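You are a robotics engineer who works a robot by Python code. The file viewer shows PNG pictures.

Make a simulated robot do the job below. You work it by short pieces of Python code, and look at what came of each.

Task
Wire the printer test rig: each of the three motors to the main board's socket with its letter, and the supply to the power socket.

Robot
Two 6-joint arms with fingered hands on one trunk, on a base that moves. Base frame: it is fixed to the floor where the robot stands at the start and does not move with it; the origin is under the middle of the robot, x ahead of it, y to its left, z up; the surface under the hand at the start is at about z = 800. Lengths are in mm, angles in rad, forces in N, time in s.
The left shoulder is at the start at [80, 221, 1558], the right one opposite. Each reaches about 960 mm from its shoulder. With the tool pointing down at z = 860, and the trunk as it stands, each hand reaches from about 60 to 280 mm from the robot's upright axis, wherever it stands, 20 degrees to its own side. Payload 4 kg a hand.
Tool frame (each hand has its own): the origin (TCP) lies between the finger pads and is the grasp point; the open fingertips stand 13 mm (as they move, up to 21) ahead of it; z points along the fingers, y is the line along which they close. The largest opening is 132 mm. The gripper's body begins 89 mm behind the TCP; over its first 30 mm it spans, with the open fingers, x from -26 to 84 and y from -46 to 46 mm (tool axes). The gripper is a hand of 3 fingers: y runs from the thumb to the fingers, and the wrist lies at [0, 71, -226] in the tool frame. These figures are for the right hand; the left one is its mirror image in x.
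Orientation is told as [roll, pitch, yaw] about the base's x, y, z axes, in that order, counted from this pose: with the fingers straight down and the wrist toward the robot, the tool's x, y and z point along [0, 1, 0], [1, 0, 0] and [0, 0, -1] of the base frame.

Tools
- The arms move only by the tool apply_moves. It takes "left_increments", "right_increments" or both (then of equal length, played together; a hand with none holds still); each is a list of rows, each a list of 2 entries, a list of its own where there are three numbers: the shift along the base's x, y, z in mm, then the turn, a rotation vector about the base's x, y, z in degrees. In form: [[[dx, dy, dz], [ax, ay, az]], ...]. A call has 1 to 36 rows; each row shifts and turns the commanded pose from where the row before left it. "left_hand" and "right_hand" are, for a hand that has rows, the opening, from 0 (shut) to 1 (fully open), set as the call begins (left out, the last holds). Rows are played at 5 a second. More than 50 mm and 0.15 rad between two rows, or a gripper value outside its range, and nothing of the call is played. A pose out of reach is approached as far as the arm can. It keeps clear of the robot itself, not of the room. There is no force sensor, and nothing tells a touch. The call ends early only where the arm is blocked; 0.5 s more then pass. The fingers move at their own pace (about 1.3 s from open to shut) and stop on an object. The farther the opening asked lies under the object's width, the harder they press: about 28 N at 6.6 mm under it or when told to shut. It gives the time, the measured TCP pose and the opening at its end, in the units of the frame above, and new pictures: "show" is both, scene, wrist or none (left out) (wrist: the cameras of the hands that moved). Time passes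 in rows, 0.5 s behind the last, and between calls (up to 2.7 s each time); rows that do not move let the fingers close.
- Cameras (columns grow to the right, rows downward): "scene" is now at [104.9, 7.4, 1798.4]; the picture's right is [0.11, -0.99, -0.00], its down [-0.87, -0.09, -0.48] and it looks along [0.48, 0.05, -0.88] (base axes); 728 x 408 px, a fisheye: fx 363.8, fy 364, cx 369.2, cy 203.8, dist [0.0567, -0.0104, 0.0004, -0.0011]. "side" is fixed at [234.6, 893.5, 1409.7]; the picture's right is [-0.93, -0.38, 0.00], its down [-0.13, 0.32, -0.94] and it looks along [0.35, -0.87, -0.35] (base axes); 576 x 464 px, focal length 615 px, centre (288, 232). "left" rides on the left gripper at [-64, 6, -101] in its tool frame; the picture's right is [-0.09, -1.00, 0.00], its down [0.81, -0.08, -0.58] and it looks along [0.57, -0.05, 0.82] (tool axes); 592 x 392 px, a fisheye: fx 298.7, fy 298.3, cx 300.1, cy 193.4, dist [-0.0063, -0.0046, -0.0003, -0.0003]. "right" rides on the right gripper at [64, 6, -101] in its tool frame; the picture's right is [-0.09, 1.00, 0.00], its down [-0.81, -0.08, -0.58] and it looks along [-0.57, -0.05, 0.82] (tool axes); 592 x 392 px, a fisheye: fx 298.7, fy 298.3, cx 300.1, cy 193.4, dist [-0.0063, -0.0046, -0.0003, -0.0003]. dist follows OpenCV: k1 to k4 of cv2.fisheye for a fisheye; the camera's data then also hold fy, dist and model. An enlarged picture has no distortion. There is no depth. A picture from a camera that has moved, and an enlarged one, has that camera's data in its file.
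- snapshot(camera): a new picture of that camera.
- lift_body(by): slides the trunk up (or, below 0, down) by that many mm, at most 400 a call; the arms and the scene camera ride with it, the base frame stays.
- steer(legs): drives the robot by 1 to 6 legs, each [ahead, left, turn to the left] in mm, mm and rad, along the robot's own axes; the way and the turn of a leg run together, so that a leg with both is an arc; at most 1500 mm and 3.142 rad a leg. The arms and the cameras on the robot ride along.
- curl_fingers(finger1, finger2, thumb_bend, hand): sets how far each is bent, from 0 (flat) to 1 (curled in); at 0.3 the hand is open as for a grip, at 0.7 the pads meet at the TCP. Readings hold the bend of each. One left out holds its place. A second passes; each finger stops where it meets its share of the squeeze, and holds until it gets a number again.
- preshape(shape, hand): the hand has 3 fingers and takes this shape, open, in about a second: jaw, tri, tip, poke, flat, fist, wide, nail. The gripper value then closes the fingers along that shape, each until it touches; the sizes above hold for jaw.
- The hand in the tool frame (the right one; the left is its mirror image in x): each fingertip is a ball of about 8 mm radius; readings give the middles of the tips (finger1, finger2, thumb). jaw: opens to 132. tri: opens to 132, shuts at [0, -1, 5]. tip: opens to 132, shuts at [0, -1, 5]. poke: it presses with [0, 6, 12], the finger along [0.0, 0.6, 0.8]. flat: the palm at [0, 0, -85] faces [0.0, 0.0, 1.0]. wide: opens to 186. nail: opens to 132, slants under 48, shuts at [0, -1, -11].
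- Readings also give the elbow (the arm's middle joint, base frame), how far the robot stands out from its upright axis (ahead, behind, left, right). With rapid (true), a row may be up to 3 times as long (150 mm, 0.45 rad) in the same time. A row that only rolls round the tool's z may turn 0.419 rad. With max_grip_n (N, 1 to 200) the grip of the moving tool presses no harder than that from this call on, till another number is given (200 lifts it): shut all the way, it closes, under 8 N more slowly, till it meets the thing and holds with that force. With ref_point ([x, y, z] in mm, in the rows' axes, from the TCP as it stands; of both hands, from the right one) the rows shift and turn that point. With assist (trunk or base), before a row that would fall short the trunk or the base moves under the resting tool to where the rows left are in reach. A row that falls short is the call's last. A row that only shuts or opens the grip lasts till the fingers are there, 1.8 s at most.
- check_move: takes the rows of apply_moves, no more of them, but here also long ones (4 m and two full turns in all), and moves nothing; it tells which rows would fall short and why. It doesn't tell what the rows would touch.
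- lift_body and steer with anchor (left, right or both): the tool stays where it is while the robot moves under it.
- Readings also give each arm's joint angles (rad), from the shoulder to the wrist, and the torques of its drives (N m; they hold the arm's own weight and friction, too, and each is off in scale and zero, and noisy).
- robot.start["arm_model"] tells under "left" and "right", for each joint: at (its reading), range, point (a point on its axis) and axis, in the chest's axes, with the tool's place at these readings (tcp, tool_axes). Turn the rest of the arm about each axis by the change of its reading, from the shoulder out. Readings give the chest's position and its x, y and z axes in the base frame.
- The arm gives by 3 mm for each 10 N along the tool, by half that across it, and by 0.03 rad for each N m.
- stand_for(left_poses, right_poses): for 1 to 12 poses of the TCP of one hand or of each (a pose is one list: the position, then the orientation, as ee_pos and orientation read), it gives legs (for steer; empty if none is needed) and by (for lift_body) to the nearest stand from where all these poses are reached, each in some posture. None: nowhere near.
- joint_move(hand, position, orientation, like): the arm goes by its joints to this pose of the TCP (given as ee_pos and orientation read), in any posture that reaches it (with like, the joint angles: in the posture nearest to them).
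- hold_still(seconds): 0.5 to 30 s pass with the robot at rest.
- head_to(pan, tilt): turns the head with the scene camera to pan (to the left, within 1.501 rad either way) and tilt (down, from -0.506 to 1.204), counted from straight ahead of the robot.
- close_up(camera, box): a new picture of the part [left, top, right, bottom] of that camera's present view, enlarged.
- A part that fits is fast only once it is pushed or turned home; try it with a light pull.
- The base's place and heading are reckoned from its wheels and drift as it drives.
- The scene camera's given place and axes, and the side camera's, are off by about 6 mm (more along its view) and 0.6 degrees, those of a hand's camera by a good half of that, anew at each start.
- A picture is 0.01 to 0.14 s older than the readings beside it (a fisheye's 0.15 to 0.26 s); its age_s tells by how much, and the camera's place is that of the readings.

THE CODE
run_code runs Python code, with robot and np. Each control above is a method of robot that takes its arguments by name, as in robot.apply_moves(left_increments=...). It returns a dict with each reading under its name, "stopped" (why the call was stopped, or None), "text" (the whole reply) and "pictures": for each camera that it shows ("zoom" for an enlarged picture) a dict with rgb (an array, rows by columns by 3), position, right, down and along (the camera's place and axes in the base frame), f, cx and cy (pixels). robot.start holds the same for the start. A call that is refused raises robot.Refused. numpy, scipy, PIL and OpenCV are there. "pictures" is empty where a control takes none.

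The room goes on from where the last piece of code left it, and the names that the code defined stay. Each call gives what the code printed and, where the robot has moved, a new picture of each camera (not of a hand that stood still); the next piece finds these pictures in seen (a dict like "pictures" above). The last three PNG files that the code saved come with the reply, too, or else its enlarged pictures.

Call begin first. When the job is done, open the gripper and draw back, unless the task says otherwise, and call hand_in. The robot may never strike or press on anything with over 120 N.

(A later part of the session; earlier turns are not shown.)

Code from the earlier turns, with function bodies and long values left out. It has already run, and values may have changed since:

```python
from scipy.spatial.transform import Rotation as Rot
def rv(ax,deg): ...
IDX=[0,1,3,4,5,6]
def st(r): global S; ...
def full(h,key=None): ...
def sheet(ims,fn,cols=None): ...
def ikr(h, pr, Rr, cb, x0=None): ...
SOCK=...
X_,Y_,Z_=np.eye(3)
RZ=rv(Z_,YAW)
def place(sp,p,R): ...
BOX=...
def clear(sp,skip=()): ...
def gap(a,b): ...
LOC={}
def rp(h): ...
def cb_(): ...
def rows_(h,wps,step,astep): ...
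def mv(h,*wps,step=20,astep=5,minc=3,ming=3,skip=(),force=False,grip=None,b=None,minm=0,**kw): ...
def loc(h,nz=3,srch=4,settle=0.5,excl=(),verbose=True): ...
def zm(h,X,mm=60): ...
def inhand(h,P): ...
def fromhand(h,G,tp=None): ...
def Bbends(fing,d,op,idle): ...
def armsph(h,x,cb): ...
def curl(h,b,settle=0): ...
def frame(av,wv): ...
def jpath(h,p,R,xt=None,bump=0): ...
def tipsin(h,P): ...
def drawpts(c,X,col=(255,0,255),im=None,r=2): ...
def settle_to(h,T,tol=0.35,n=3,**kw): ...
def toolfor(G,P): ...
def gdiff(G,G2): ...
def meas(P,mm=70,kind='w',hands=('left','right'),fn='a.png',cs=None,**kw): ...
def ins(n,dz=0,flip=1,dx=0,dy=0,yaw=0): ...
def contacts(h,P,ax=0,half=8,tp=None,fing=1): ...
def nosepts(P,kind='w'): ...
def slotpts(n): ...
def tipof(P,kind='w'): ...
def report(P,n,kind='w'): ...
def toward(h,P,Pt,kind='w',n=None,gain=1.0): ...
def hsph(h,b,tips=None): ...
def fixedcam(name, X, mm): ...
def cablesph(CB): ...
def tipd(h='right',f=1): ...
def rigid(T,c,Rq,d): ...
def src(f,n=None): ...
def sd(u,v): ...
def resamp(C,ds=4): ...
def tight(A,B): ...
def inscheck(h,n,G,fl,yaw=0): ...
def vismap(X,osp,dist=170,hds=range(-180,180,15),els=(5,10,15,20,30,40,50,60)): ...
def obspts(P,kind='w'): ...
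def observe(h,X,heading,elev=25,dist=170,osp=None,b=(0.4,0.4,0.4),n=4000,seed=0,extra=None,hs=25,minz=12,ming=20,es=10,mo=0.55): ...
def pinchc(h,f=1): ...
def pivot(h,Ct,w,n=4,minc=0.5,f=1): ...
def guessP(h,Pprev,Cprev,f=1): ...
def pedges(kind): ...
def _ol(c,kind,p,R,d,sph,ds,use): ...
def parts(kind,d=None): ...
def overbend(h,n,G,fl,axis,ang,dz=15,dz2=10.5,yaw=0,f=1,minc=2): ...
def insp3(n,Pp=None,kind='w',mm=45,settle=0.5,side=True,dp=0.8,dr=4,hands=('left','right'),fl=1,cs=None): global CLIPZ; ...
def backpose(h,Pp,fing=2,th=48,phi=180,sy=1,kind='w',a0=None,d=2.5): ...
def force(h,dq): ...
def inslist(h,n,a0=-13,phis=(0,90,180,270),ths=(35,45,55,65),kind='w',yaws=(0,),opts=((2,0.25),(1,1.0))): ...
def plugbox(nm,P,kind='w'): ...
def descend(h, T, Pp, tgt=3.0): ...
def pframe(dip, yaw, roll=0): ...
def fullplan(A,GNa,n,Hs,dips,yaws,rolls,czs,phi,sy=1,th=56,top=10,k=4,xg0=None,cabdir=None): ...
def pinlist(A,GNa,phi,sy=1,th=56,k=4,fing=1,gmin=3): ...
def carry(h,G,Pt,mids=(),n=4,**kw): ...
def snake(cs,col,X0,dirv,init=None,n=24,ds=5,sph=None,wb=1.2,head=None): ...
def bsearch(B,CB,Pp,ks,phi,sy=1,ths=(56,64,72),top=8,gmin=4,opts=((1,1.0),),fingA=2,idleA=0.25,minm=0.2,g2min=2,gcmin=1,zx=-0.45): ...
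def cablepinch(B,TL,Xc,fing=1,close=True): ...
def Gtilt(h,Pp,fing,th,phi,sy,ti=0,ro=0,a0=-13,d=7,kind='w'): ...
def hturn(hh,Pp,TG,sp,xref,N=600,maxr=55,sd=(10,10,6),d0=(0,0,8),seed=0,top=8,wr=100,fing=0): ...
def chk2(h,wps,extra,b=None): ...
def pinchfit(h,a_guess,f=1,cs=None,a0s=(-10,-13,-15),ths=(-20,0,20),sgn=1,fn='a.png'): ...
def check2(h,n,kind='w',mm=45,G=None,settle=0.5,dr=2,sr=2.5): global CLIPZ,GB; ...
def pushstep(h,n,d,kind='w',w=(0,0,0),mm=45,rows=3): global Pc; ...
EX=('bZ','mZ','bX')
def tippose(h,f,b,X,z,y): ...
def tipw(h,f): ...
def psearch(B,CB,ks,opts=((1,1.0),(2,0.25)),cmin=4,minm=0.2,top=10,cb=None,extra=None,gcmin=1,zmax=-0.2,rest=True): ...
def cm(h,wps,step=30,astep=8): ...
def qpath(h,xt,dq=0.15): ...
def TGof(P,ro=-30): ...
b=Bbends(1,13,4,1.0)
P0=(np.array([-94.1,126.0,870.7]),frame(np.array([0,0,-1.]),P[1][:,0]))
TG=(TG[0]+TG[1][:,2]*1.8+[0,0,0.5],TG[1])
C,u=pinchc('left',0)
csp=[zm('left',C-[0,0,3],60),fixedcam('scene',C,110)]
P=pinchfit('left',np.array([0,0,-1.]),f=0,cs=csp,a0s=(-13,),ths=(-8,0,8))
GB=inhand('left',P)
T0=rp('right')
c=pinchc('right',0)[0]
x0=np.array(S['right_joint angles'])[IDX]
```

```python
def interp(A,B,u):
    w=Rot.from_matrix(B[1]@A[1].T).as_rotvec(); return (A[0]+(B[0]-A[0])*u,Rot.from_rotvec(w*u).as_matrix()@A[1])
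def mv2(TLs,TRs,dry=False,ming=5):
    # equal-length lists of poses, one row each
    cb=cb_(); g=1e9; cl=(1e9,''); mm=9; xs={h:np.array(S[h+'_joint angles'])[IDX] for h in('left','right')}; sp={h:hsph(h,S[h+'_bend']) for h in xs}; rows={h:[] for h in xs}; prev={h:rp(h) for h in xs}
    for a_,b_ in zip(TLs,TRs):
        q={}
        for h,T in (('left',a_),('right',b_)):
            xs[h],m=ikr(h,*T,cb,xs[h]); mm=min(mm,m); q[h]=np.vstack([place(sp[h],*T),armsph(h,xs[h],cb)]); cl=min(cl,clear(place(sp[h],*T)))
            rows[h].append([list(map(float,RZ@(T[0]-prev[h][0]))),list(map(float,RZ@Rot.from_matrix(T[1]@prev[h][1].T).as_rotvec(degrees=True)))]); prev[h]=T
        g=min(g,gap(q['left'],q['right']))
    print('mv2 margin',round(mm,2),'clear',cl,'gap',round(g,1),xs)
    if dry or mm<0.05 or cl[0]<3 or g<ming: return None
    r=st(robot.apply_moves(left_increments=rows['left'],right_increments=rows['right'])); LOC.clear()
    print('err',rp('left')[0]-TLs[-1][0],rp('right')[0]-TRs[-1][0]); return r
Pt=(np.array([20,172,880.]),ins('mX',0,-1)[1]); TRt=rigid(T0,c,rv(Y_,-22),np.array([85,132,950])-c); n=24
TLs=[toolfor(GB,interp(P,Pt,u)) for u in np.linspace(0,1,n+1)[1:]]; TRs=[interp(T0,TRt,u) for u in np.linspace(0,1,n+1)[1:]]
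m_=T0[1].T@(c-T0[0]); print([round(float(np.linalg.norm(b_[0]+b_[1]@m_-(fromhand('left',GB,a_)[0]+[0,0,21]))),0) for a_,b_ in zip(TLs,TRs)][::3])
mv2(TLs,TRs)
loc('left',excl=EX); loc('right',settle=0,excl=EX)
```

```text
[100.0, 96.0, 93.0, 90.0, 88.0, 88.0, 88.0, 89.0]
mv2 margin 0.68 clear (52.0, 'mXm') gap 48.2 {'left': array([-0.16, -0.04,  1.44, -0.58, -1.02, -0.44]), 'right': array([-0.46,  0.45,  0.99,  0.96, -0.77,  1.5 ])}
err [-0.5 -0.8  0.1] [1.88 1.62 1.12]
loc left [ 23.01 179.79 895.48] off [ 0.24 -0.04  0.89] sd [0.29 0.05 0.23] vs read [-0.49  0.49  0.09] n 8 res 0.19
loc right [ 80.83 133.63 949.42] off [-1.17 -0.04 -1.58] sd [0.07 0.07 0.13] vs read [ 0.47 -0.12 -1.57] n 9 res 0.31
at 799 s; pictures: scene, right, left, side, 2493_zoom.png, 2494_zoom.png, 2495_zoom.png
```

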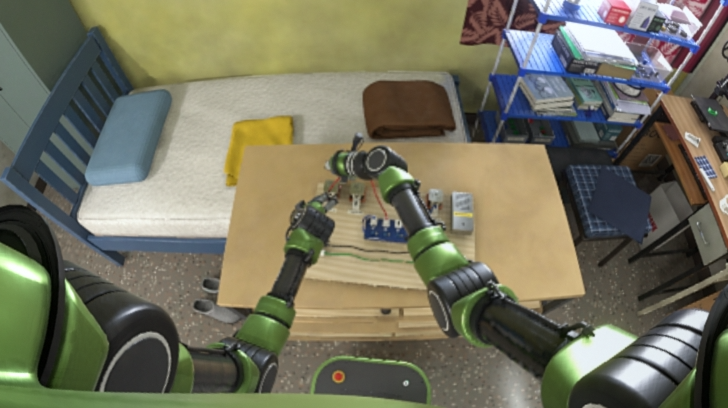

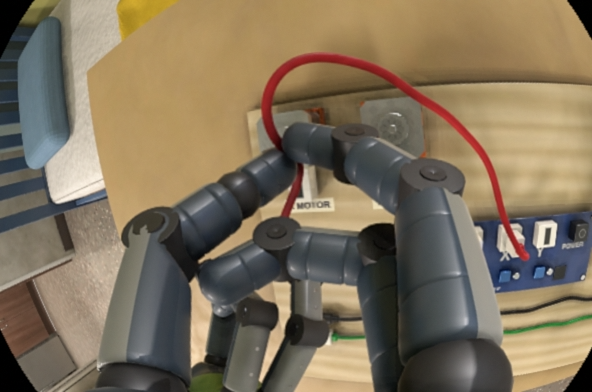

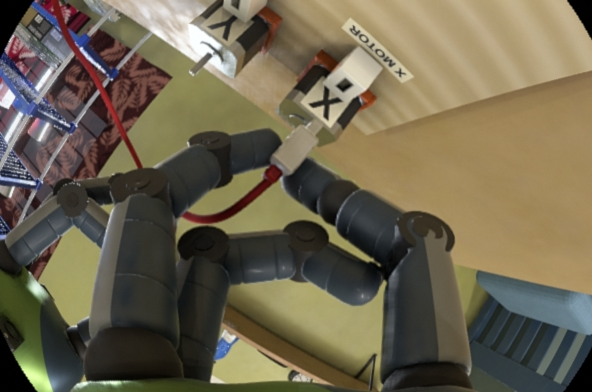

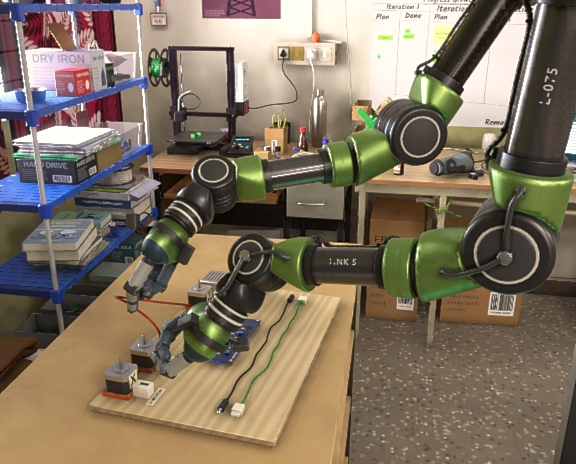

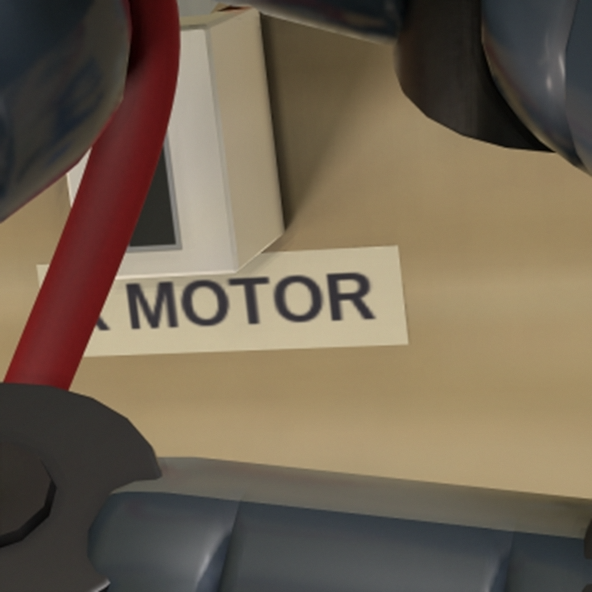

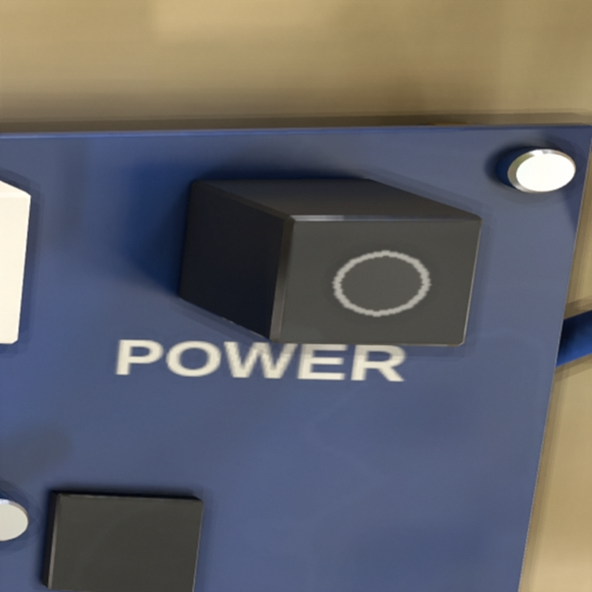

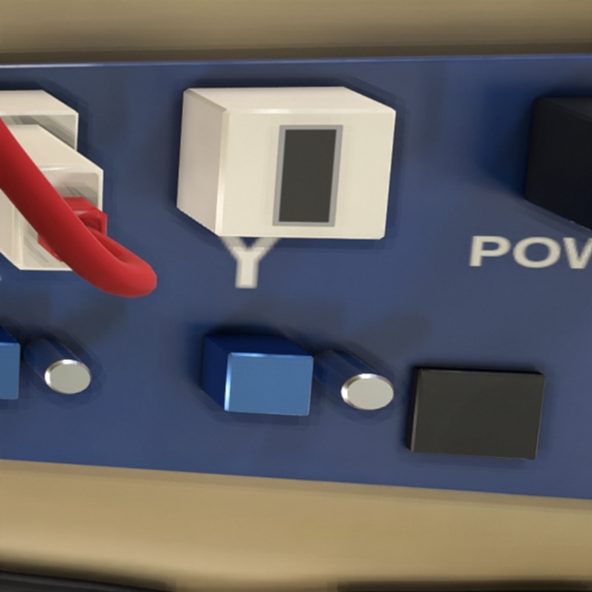

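```python
p,R=rp('right'); mv('right',(p+[10,-3,-20],R),step=6)
curl('right',[0.64,None,0.64],0.8)
p,R=rp('right'); mv('right',(p-R[:,2]*45,R),step=12)
loc('left',excl=EX,verbose=False); loc('right',settle=0,excl=EX,verbose=False)
Xv=np.array([70,100,870.]); cs=[zm('right',Xv,260),fixedcam('side',Xv,300),zm('left',Xv,260)]
sheet([c_['rgb'] for c_ in cs],'a.png',3)
```

```text
mv right margin 0.525 clear (49.4, 'mYs') gap 49.3 err [-0.25  0.96 -0.13] 0.2
curl right [0.64, 1.0, 0.64] [[11.6, 18.2, 4.4], [-12.3, -21.6, -44.0], [0.0, -18.8, 4.2]]
mv right margin 0.61 clear (50.1, 'mYs') gap 50.9 err [-1.94 -0.92  2.88] 0.1
side off [0.05 3.42 0.  ] 3 [0.04 0.07 0.  ]
at 804 s; pictures: scene, right, side, a.png
```

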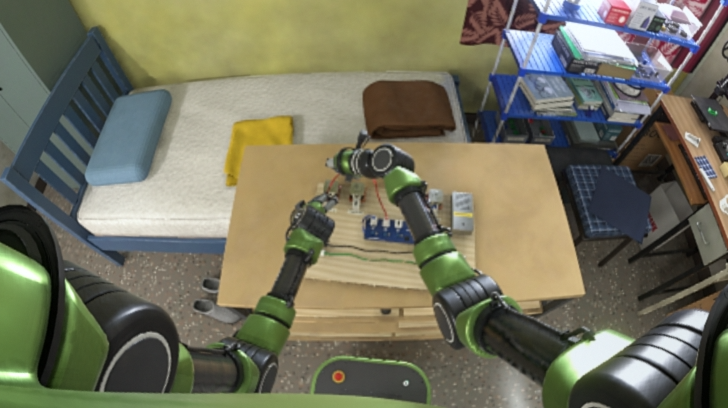

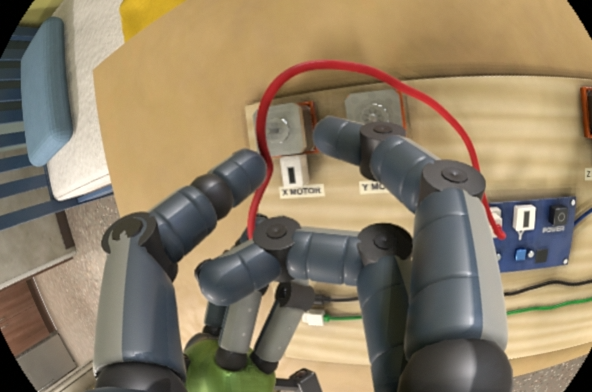

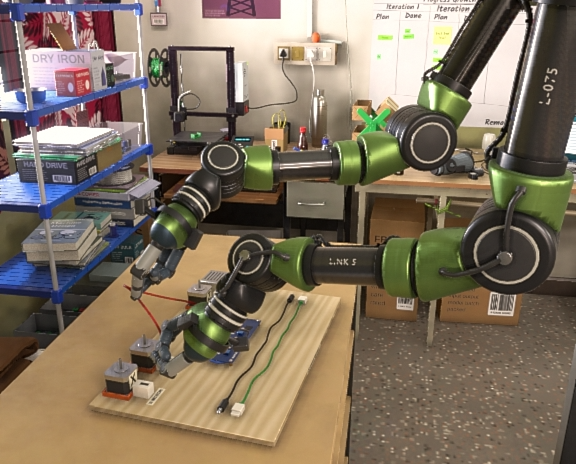

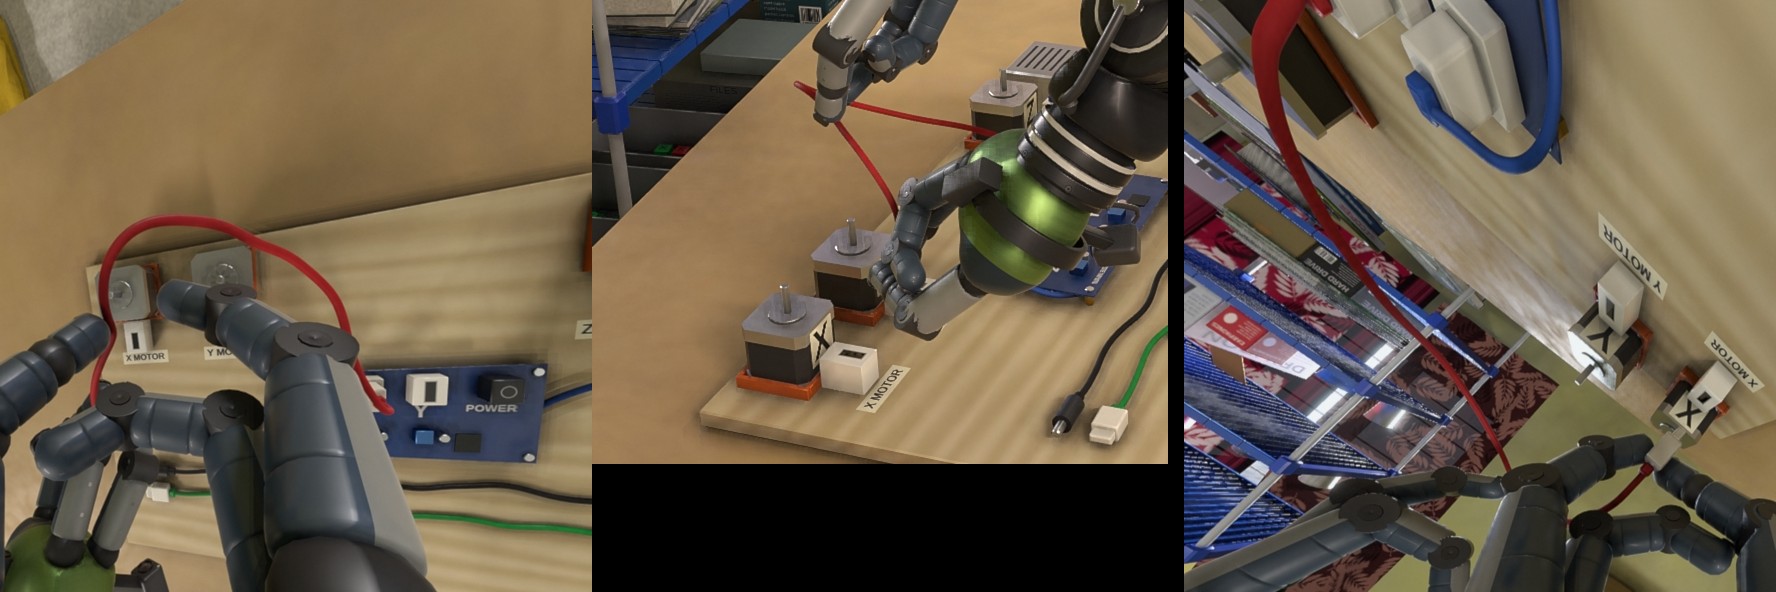

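```python
curl('right',[0.55,None,0.35],0.8)
im0=full('right')['rgb']
p,R=rp('right'); mv('right',(p+[0,0,35],R),step=12)
loc('right',excl=EX,verbose=False)
cs=[zm('right',Xv,260),fixedcam('side',Xv,300)]
sheet([im0]+[c_['rgb'] for c_ in cs],'a.png',3)
```

```text
curl right [0.55, 1.0, 0.35] [[12.1, 32.8, 4.9], [-12.3, -21.6, -44.0], [0.6, -67.6, 4.4]]
mv right margin 0.881 clear (86.9, 'mYs') gap 69.3 err [ 0.17 -0.2   0.02] 0.2
side off [0.03 3.41 0.  ] 3 [0.07 0.07 0.  ]
at 808 s; pictures: scene, right, side, a.png
```

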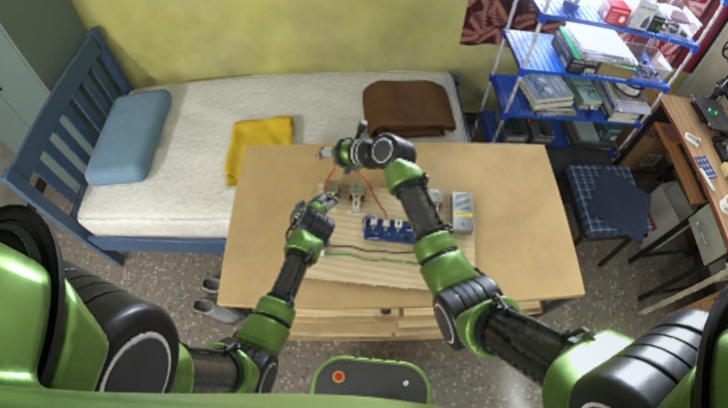

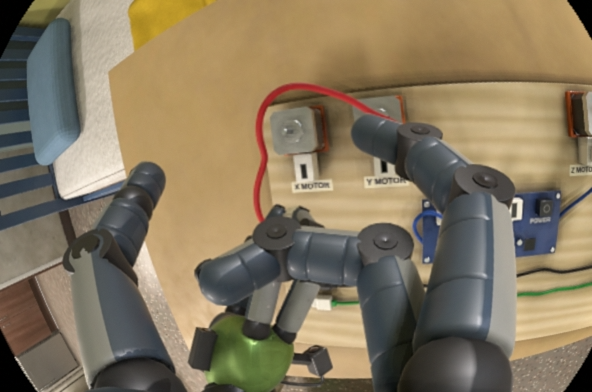

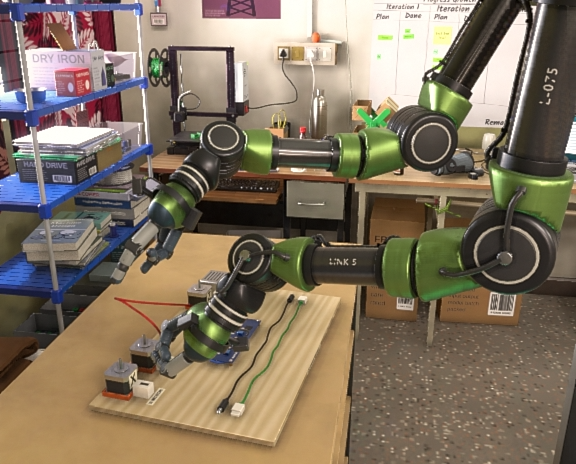

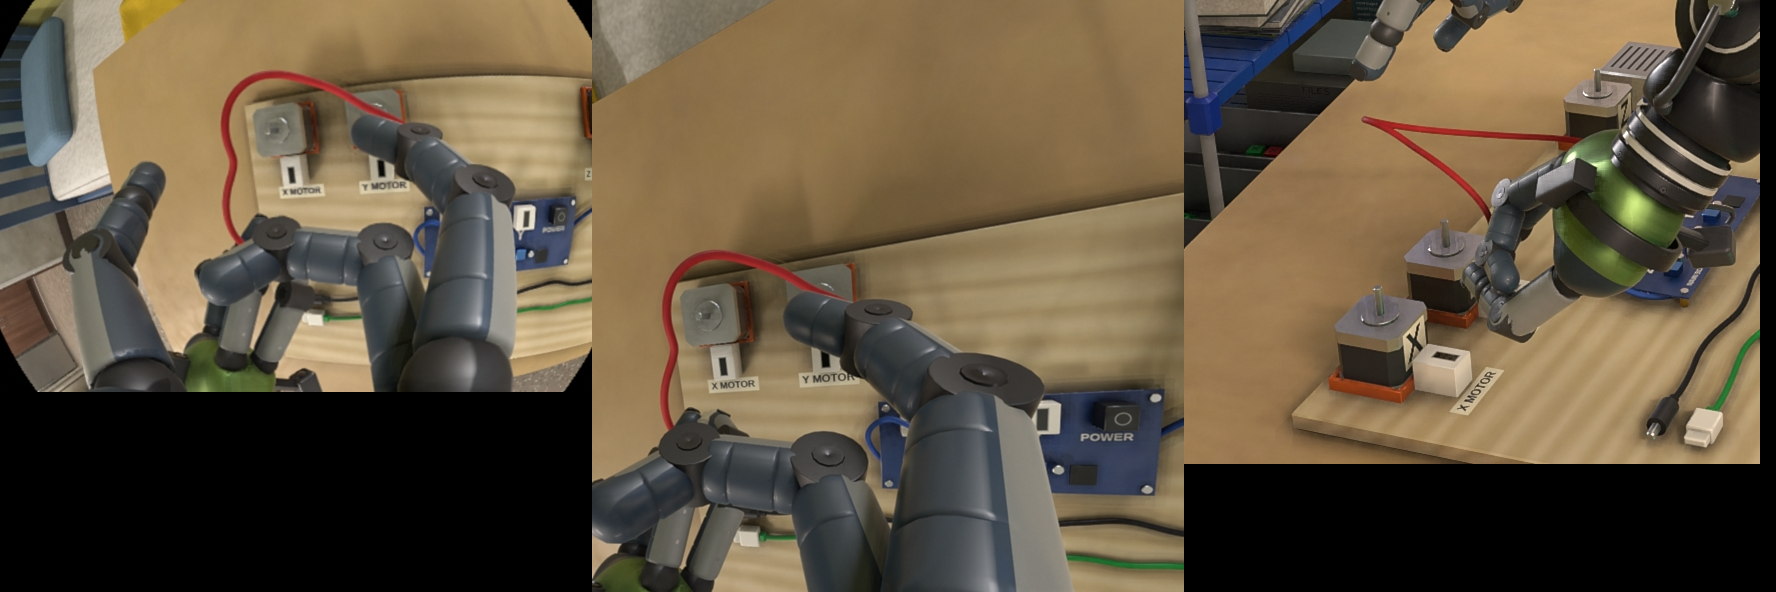

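```python
loc('left',excl=EX,verbose=False); P=meas(fromhand('left',GB),dp=0.7,dr=4,keep=1,cs=[zm('left',P[0]*0+fromhand('left',GB)[0]+[0,0,8],60)],fn=None); print(gdiff(GB,inhand('left',P)))
Ti=toolfor(GB,ins('mX',9,-1)); osp=place(hsph('left',S['left_bend'],S['left_fingertips']),*Ti)
CRb=np.array([[0,0,865],[10,8,890],[50,45,905],[100,90,915],[135,140,915],[120,180,900],[80,185,880],[52,175,862]])
pts=np.vstack([nosepts(ins('mX',8.4,-1)),SOCK['mX']+[[7,0,0],[0,2.7,0],[0,-2.7,0]]])
for hd,el in ((-10,62),(-45,45),(-70,25)):
    try: ob=observe('right',pts,hd,el,190,osp=osp,extra=cablesph(resamp(CRb,6)),b=(0.4,1,0.4),hs=15,es=8,n=3000,mo=0.6,ming=15); print(ob[0],ob[1][:,2])
    except Exception as e: print(hd,el,e)
```

```text
multifit [np.float32(0.87), np.float32(0.87), np.float32(0.87), np.float32(0.87)] p [ 17.68 171.06 880.67] w [0.993, 0.099, -0.071] a [-0.076, 0.052, -0.996] spread [0.03 0.02 0.01]
(array([-1.64,  0.74, -0.54]), array([ 2.77, -4.4 , -5.28]))
observe 748 [-25.99  67.68 254.81   0.67] [-0.52  0.83  0.46  0.41 -0.87  1.59] 0.16
[122.97 109.69 953.85] [ 0.38 -0.19 -0.9 ]
observe 353 [-68.44  41.31 316.78   0.67] [-0.2   0.51  0.62  2.19 -0.94  0.79] 0.32
[150.37  62.16 996.31] [ 0.54  0.68 -0.5 ]
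observe 173 [-78.52  29.09 311.29   1.  ] [-0.12  0.53  0.78  1.18 -0.79  2.63] 0.38
[ 88.93  22.97 961.56] [-0.12  0.74 -0.67]
at 808 s; pictures: scene, side, 2533_zoom.png, 2534_zoom.png, 2535_zoom.png
```

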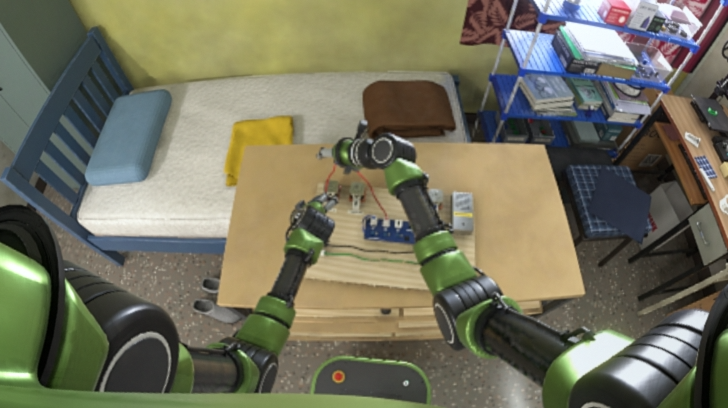

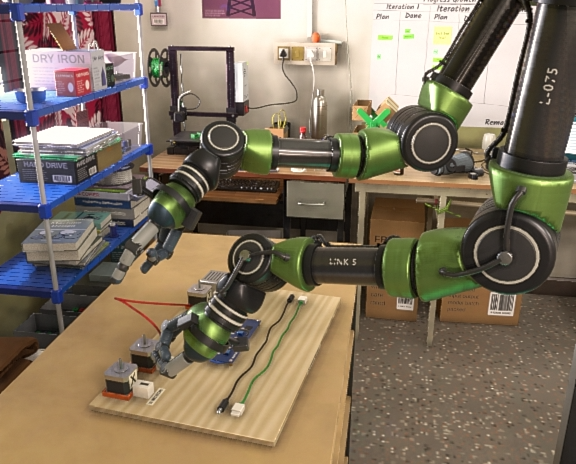

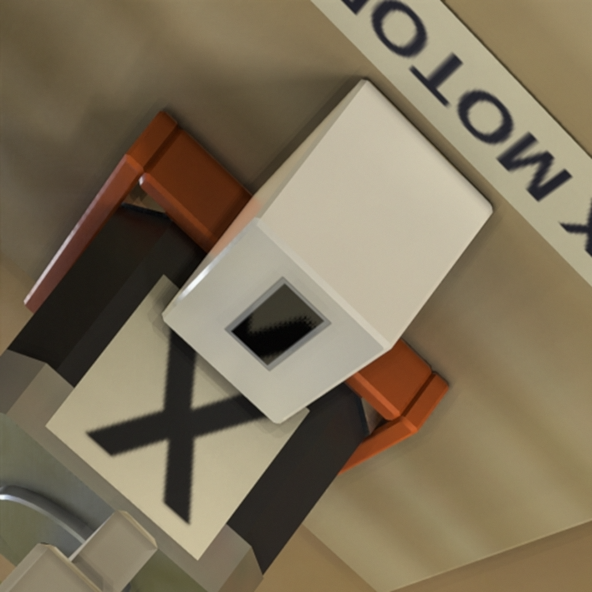

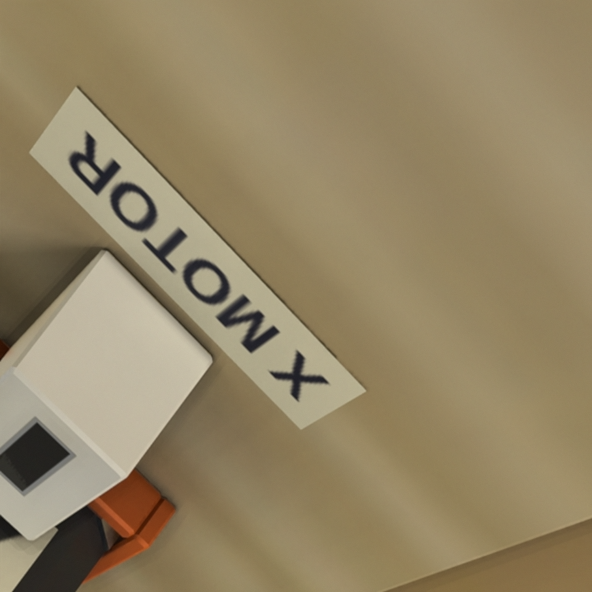

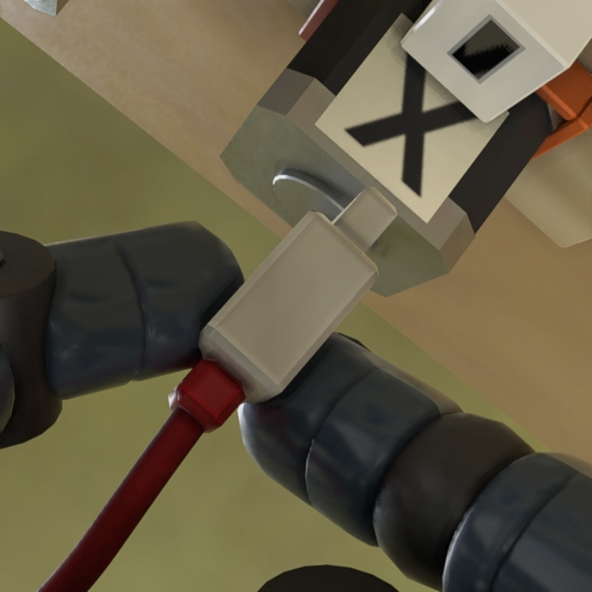

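```python
ob=observe('right',pts,-80,26,200,osp=osp,extra=cablesph(resamp(CRb,6)),b=(0.55,1,0.55),hs=15,es=7,n=9000,mo=0.3,ming=15,seed=2); print(ob[0],ob[1][:,2])
curl('right',[0.55,None,0.55]); CRn=cablesph(resamp(np.array([[0,0,865],[10,8,890],[50,45,915],[90,90,930],[112,140,935],[90,175,930],[50,178,920],[20,172,905]]),6))
wp=jpath('right',*ob,bump=30); r_=chk2('right',wp,CRn); print(r_); cm('right',wp)
```

```text
observe 716 [-92.43  25.37 208.76   1.  ] [-0.24  0.44  0.61  1.85 -0.82  1.84] 0.31
[ 15.38 100.65 913.38] [-0.06  0.83 -0.55]
curl right [0.55, 1.0, 0.55] [[12.1, 32.8, 4.9], [-12.3, -21.6, -44.0], [-0.8, -35.7, 5.3]]
(0.311, (24.6, 'loopZ'), 20.9, array([-0.24,  0.44,  0.61,  1.85, -0.82,  1.84]))
12 every row is in reach
right fingertips at the last pose, as now bent (base frame): [[720.0, 106.0, 890.0], [758.0, 99.0, 957.0], [769.0, 140.0, 927.0]]
at 809 s; pictures: scene, right, side
```

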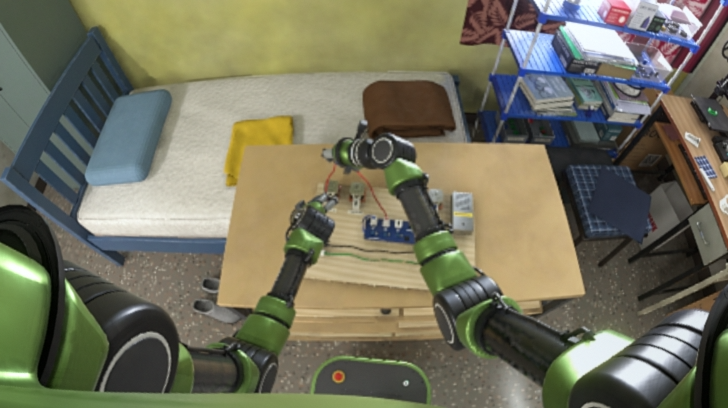

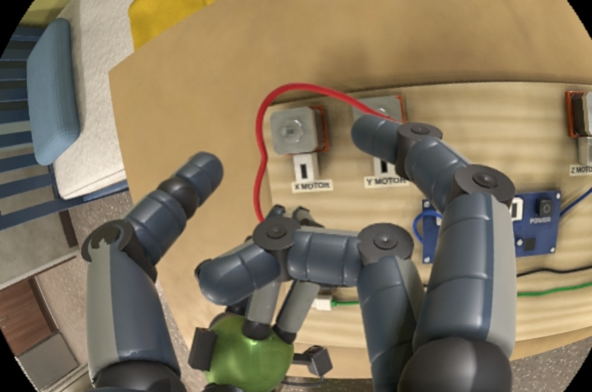

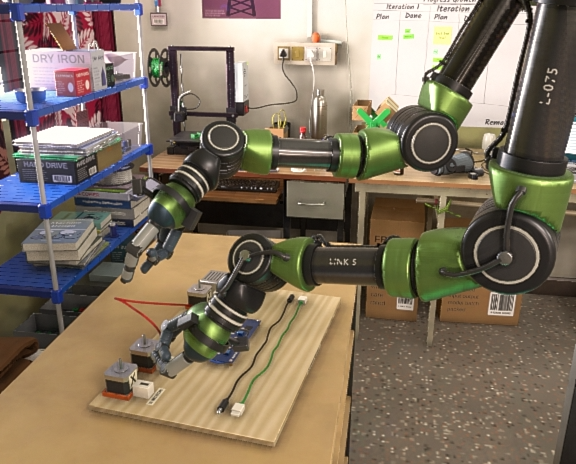

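```python
ob2=(ob[0]+np.array([-3,-25,25]),ob[1]); wp=jpath('right',*ob2,ob[2],bump=30); r_=chk2('right',wp,CRn); print(r_)
if r_[2]>8: mv('right',*wp,step=20,astep=6)
wp=carry('left',GB,ins('mX',20,-1),mids=[(np.array([45,174.8,872.]),ins('mX',0,-1)[1])],n=2); mv('left',*wp,step=8)
loc('left',excl=EX+('mX',)); loc('right',settle=0,excl=EX+('mX',)); P=fromhand('left',GB); ctr=P[0]
cs=[zm('left',ctr,60),zm('right',ctr,60),fixedcam('side',ctr,100)]
P=meas(P,cs=cs,dp=1.2,dr=5,keep=2,fn=None); report(P,'mX'); GB=inhand('left',P); print(tipsin('left',P))
sheet([drawpts(c_,slotpts('mX'),(0,255,0),im,1) for c_,im in zip(cs,meas.ims)],'a.png',3)
```

```text
(0.568, (47.2, 'loopZ'), 33.8, array([-0.19,  0.34,  0.87,  1.68, -0.83,  2.05]))
mv right margin 0.568 clear (47.2, 'loopZ') gap 52.3 err [-0.39 -0.31  2.01] 0.1
mv left margin 0.928 clear (9.8, 'mXm') gap 44.1 err [-1.11 -2.53 -0.76] 0.5
loc left [ 55.17 181.58 867.04] off [0.79 0.35 1.13] sd [0.27 0.05 0.21] vs read [ 0.47  1.37 -0.05] n 6 res 0.26
loc right [ 12.52  74.63 939.86] off [-0.06 -0.04 -0.06] sd [0.1  0.83 0.56] vs read [ 0.42 -0.89 -0.63] n 2 res 0.03
side off [0.24 3.18 0.  ] 5 [0.68 0.48 0.  ]
multifit [np.float32(0.87), np.float32(0.87), np.float32(0.87), np.float32(0.87), np.float32(0.87), np.float32(0.87)] p [ 52.39 172.83 852.79] w [0.993, 0.045, 0.113] a [0.11, 0.067, -0.992] spread [0.01 0.01 0.01]
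tip-slot [ 1.13 -1.52 13.89] seat gap 20.73 tilt x,y [6.3  3.84] yaw 2.6
[[  2.01   9.59 -13.99]
 [-23.99 -43.11 -36.2 ]
 [  3.7  -11.1  -12.8 ]]
at 816 s; pictures: scene, right, left, side, a.png
```

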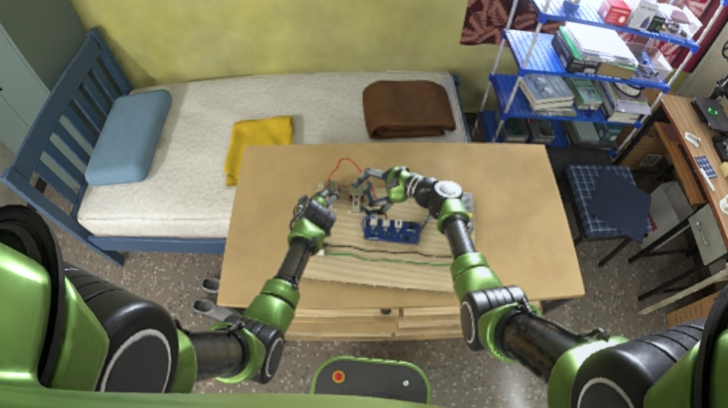

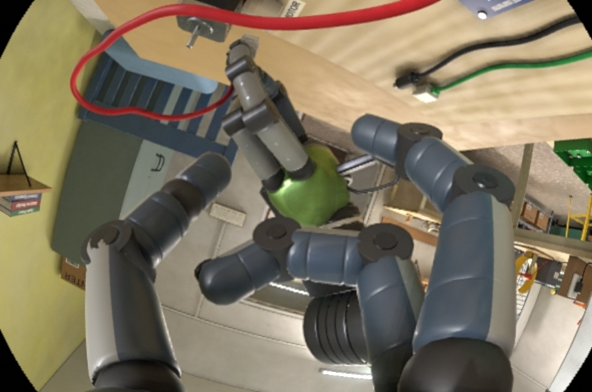

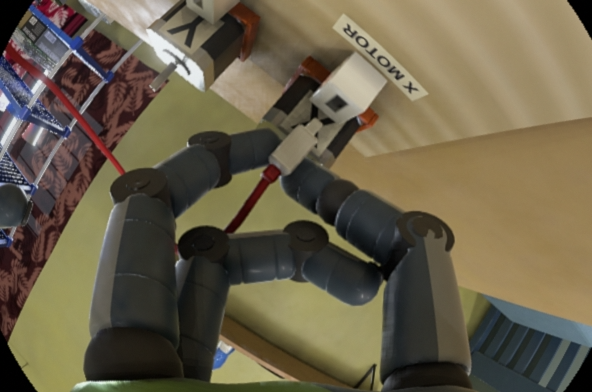

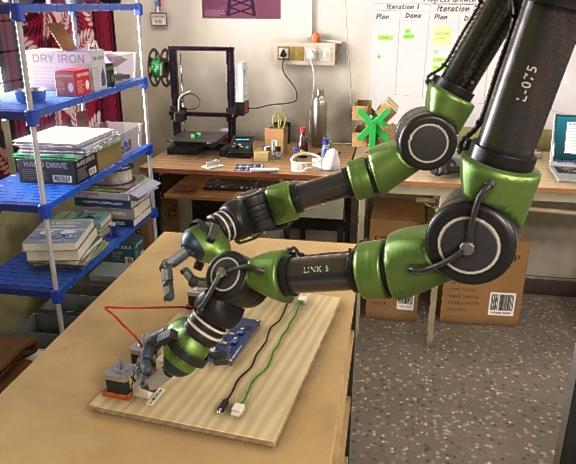

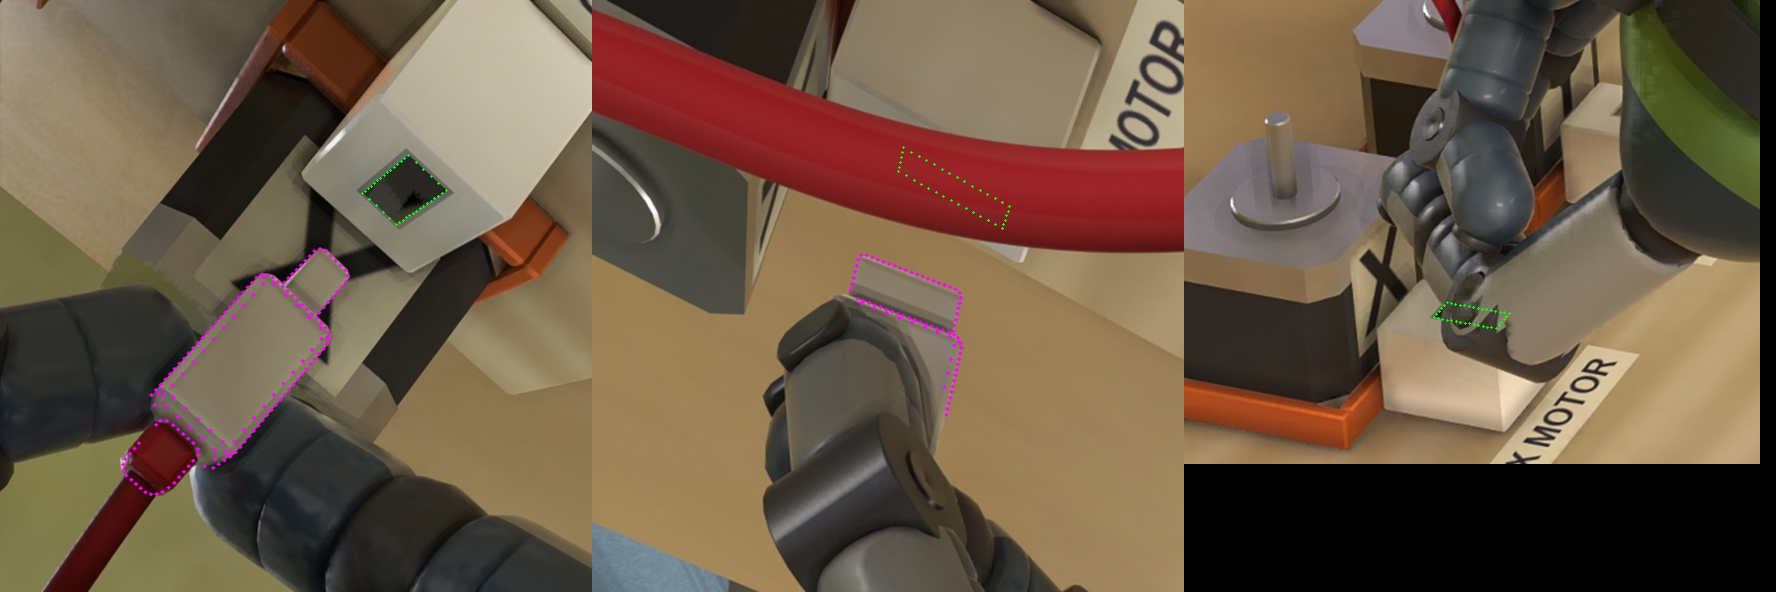

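```python
p,R=rp('right'); cam=LOC['right']['c']['position']; T=rigid((p,R),cam,rv(X_,-12),[0,0,22]); print(chk2('right',[T],CRn)); mv('right',T,step=10)
inscheck('left','mX',GB,-1)
toward('left',P,ins('mX',12,-1),n=5); P=check2('left','mX',dr=3,sr=4)
```

```text
(0.651, (48.6, 'loopZ'), 31.1, array([-0.23,  0.29,  1.07,  1.29, -0.76,  2.35]))
mv right margin 0.651 clear (48.6, 'loopZ') gap 51.9 err [-1.14  0.62 -1.62] 0.3
ins mX [ 56.79 184.26 845.3 ] z [ 0.73 -0.25 -0.64] [(73, (3.8, 'mX')), (89, (3.9, 'mX')), (72, (4.9, 'mX'))] (array([-0.08,  0.13,  1.14, -0.46, -0.92, -0.57]), np.float64(0.8439365494992832))
nudge [ 1.62  2.68 -9.74] [-3.69  6.41 -2.81]
multifit [np.float32(0.89), np.float32(0.89), np.float32(0.89), np.float32(0.89), np.float32(0.89), np.float32(0.89)] p [ 51.56 175.78 844.78] w [1.0, 0.006, -0.012] a [-0.012, 0.001, -1.0] spread [0. 0. 0.]
tip-slot [-0.55  0.98  5.82] seat gap 12.72 tilt x,y [-0.68  0.07] yaw 0.3
in hand [-0.15  0.08  0.09] [ 0.15 -0.54 -0.19]
at 819 s; pictures: scene, right, left, side, a.png
```

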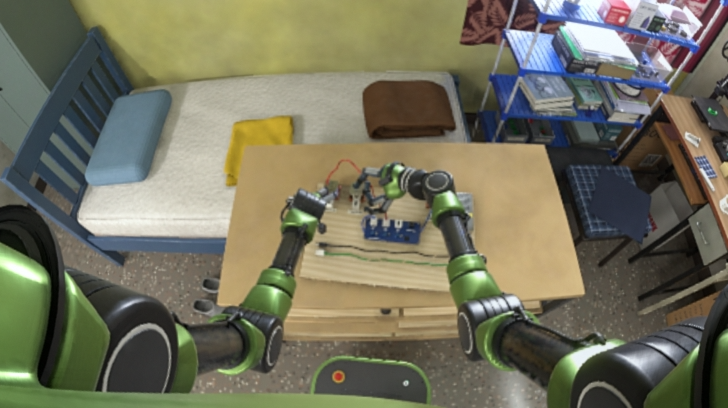

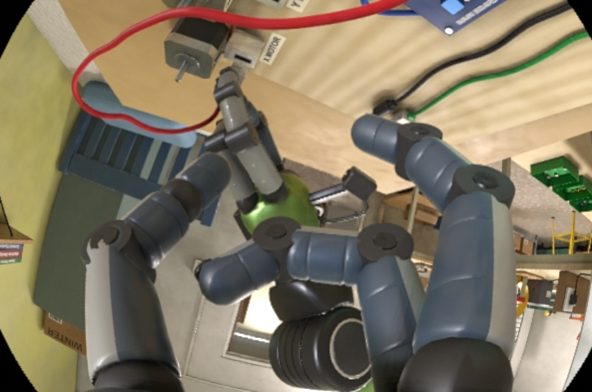

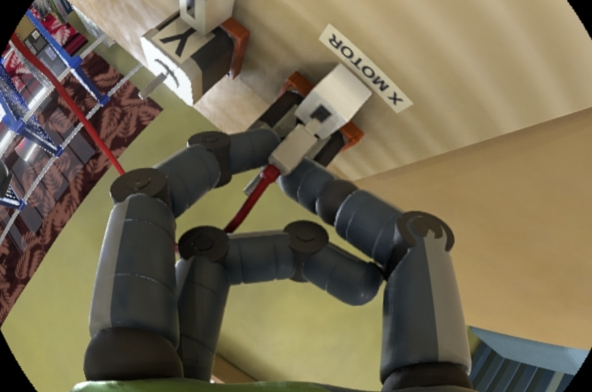

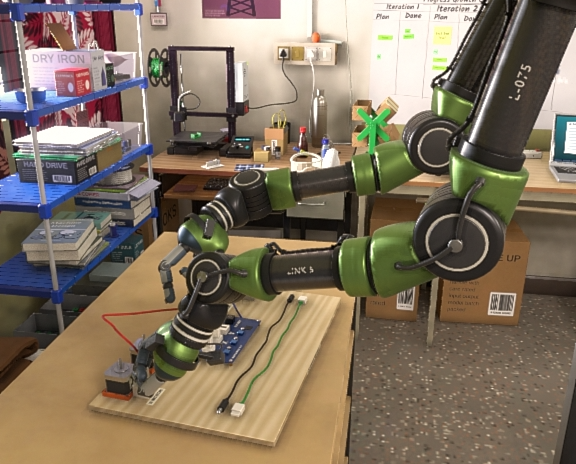

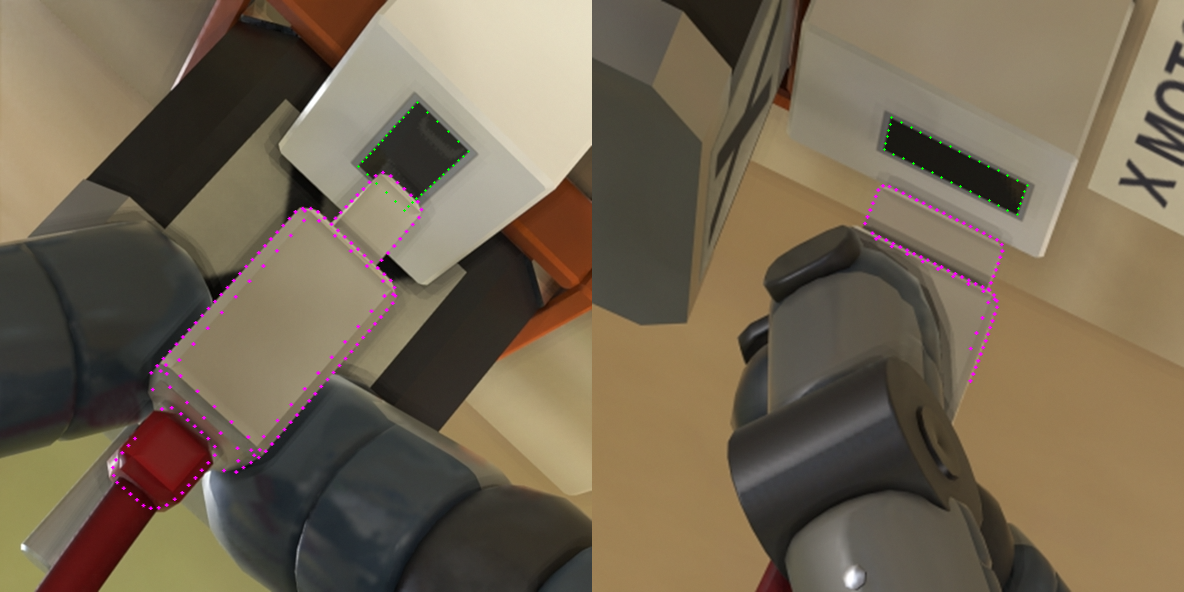

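```python
toward('left',P,ins('mX',8.3,-1),n=3); P=check2('left','mX')
e=tipof(P,'w')-SOCK['mX']
if np.abs(e[:2]).max()>0.3: toward('left',P,ins('mX',8.0,-1),gain=0.8); P=check2('left','mX')
```

```text
nudge [ 0.36 -0.98 -4.38] [-0.07 -0.68 -0.32]
multifit [np.float32(0.9), np.float32(0.9), np.float32(0.9), np.float32(0.9), np.float32(0.9), np.float32(0.9)] p [ 52.1  174.95 840.24] w [1.0, -0.0, 0.001] a [0.001, 0.0, -1.0] spread [0. 0. 0.]
tip-slot [0.09 0.14 1.28] seat gap 8.18 tilt x,y [0.08 0.02] yaw -0.0
in hand [ 0.08 -0.    0.05] [-0.06 -0.05 -0.18]
at 820 s; pictures: scene, left, side, a.png
```

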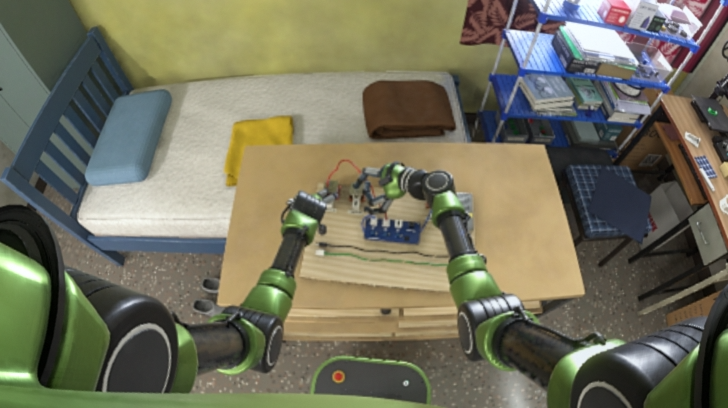

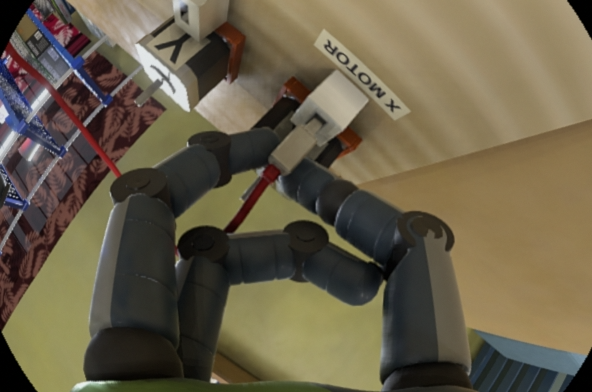

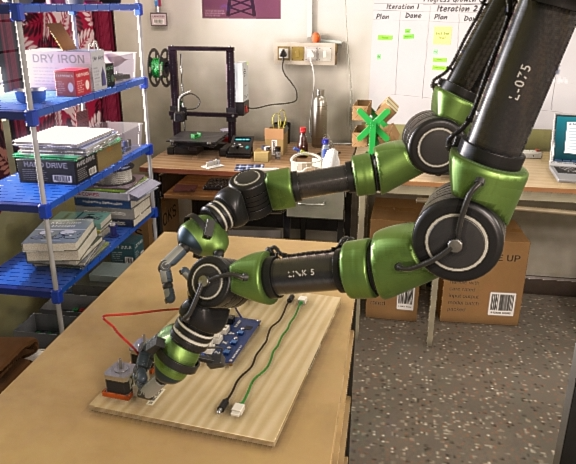

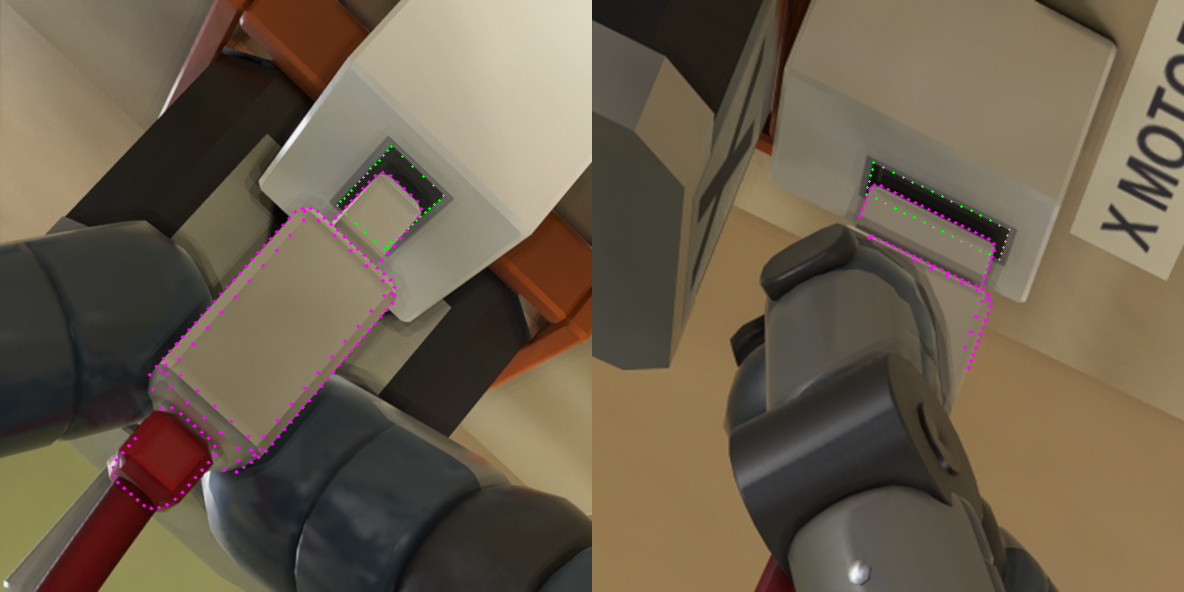

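```python
q0=np.array(S['left_joint torques']); P=pushstep('left','mX',[0,-0.1,-4])
if (P[0]-SOCK['mX'])[2]<6.2 and abs(P[1][0,2])<0.07: P=pushstep('left','mX',[0,0,-5])
```

```text
multifit [np.float32(0.91), np.float32(0.91), np.float32(0.91), np.float32(0.91), np.float32(0.9), np.float32(0.9)] p [ 52.76 174.75 837.79] w [0.999, 0.016, -0.033] a [-0.034, 0.018, -0.999] spread [0.01 0.04 0.02]
tip-slot [ 0.5   0.06 -1.17] seat gap 5.73 tilt x,y [-1.93  1.06] yaw 0.9
in hand [-0.15  0.17 -0.5 ] [ 1.08 -1.97 -0.84]
F [ 3.09 -0.11 -5.03] [[12.0, -20.4, -43.9], [0.3, -1.0, -1.1]] [0.67, 1.0, 0.79]
multifit [np.float32(0.9), np.float32(0.9), np.float32(0.89), np.float32(0.89), np.float32(0.89), np.float32(0.89)] p [ 52.59 173.98 836.74] w [0.994, 0.022, -0.108] a [-0.109, 0.095, -0.989] spread [0.2  0.07 0.53]
tip-slot [-0.19 -0.18 -2.15] seat gap 4.68 tilt x,y [-6.26  5.43] yaw 1.2
in hand [-1.59  0.84 -2.62] [ 4.52 -4.47 -0.16]
F [  3.83  -0.89 -10.55] [[12.0, -20.4, -43.9], [0.2, 1.2, -2.1]] [0.66, 1.0, 0.81]
at 823 s; pictures: scene, left, side, a.png
```

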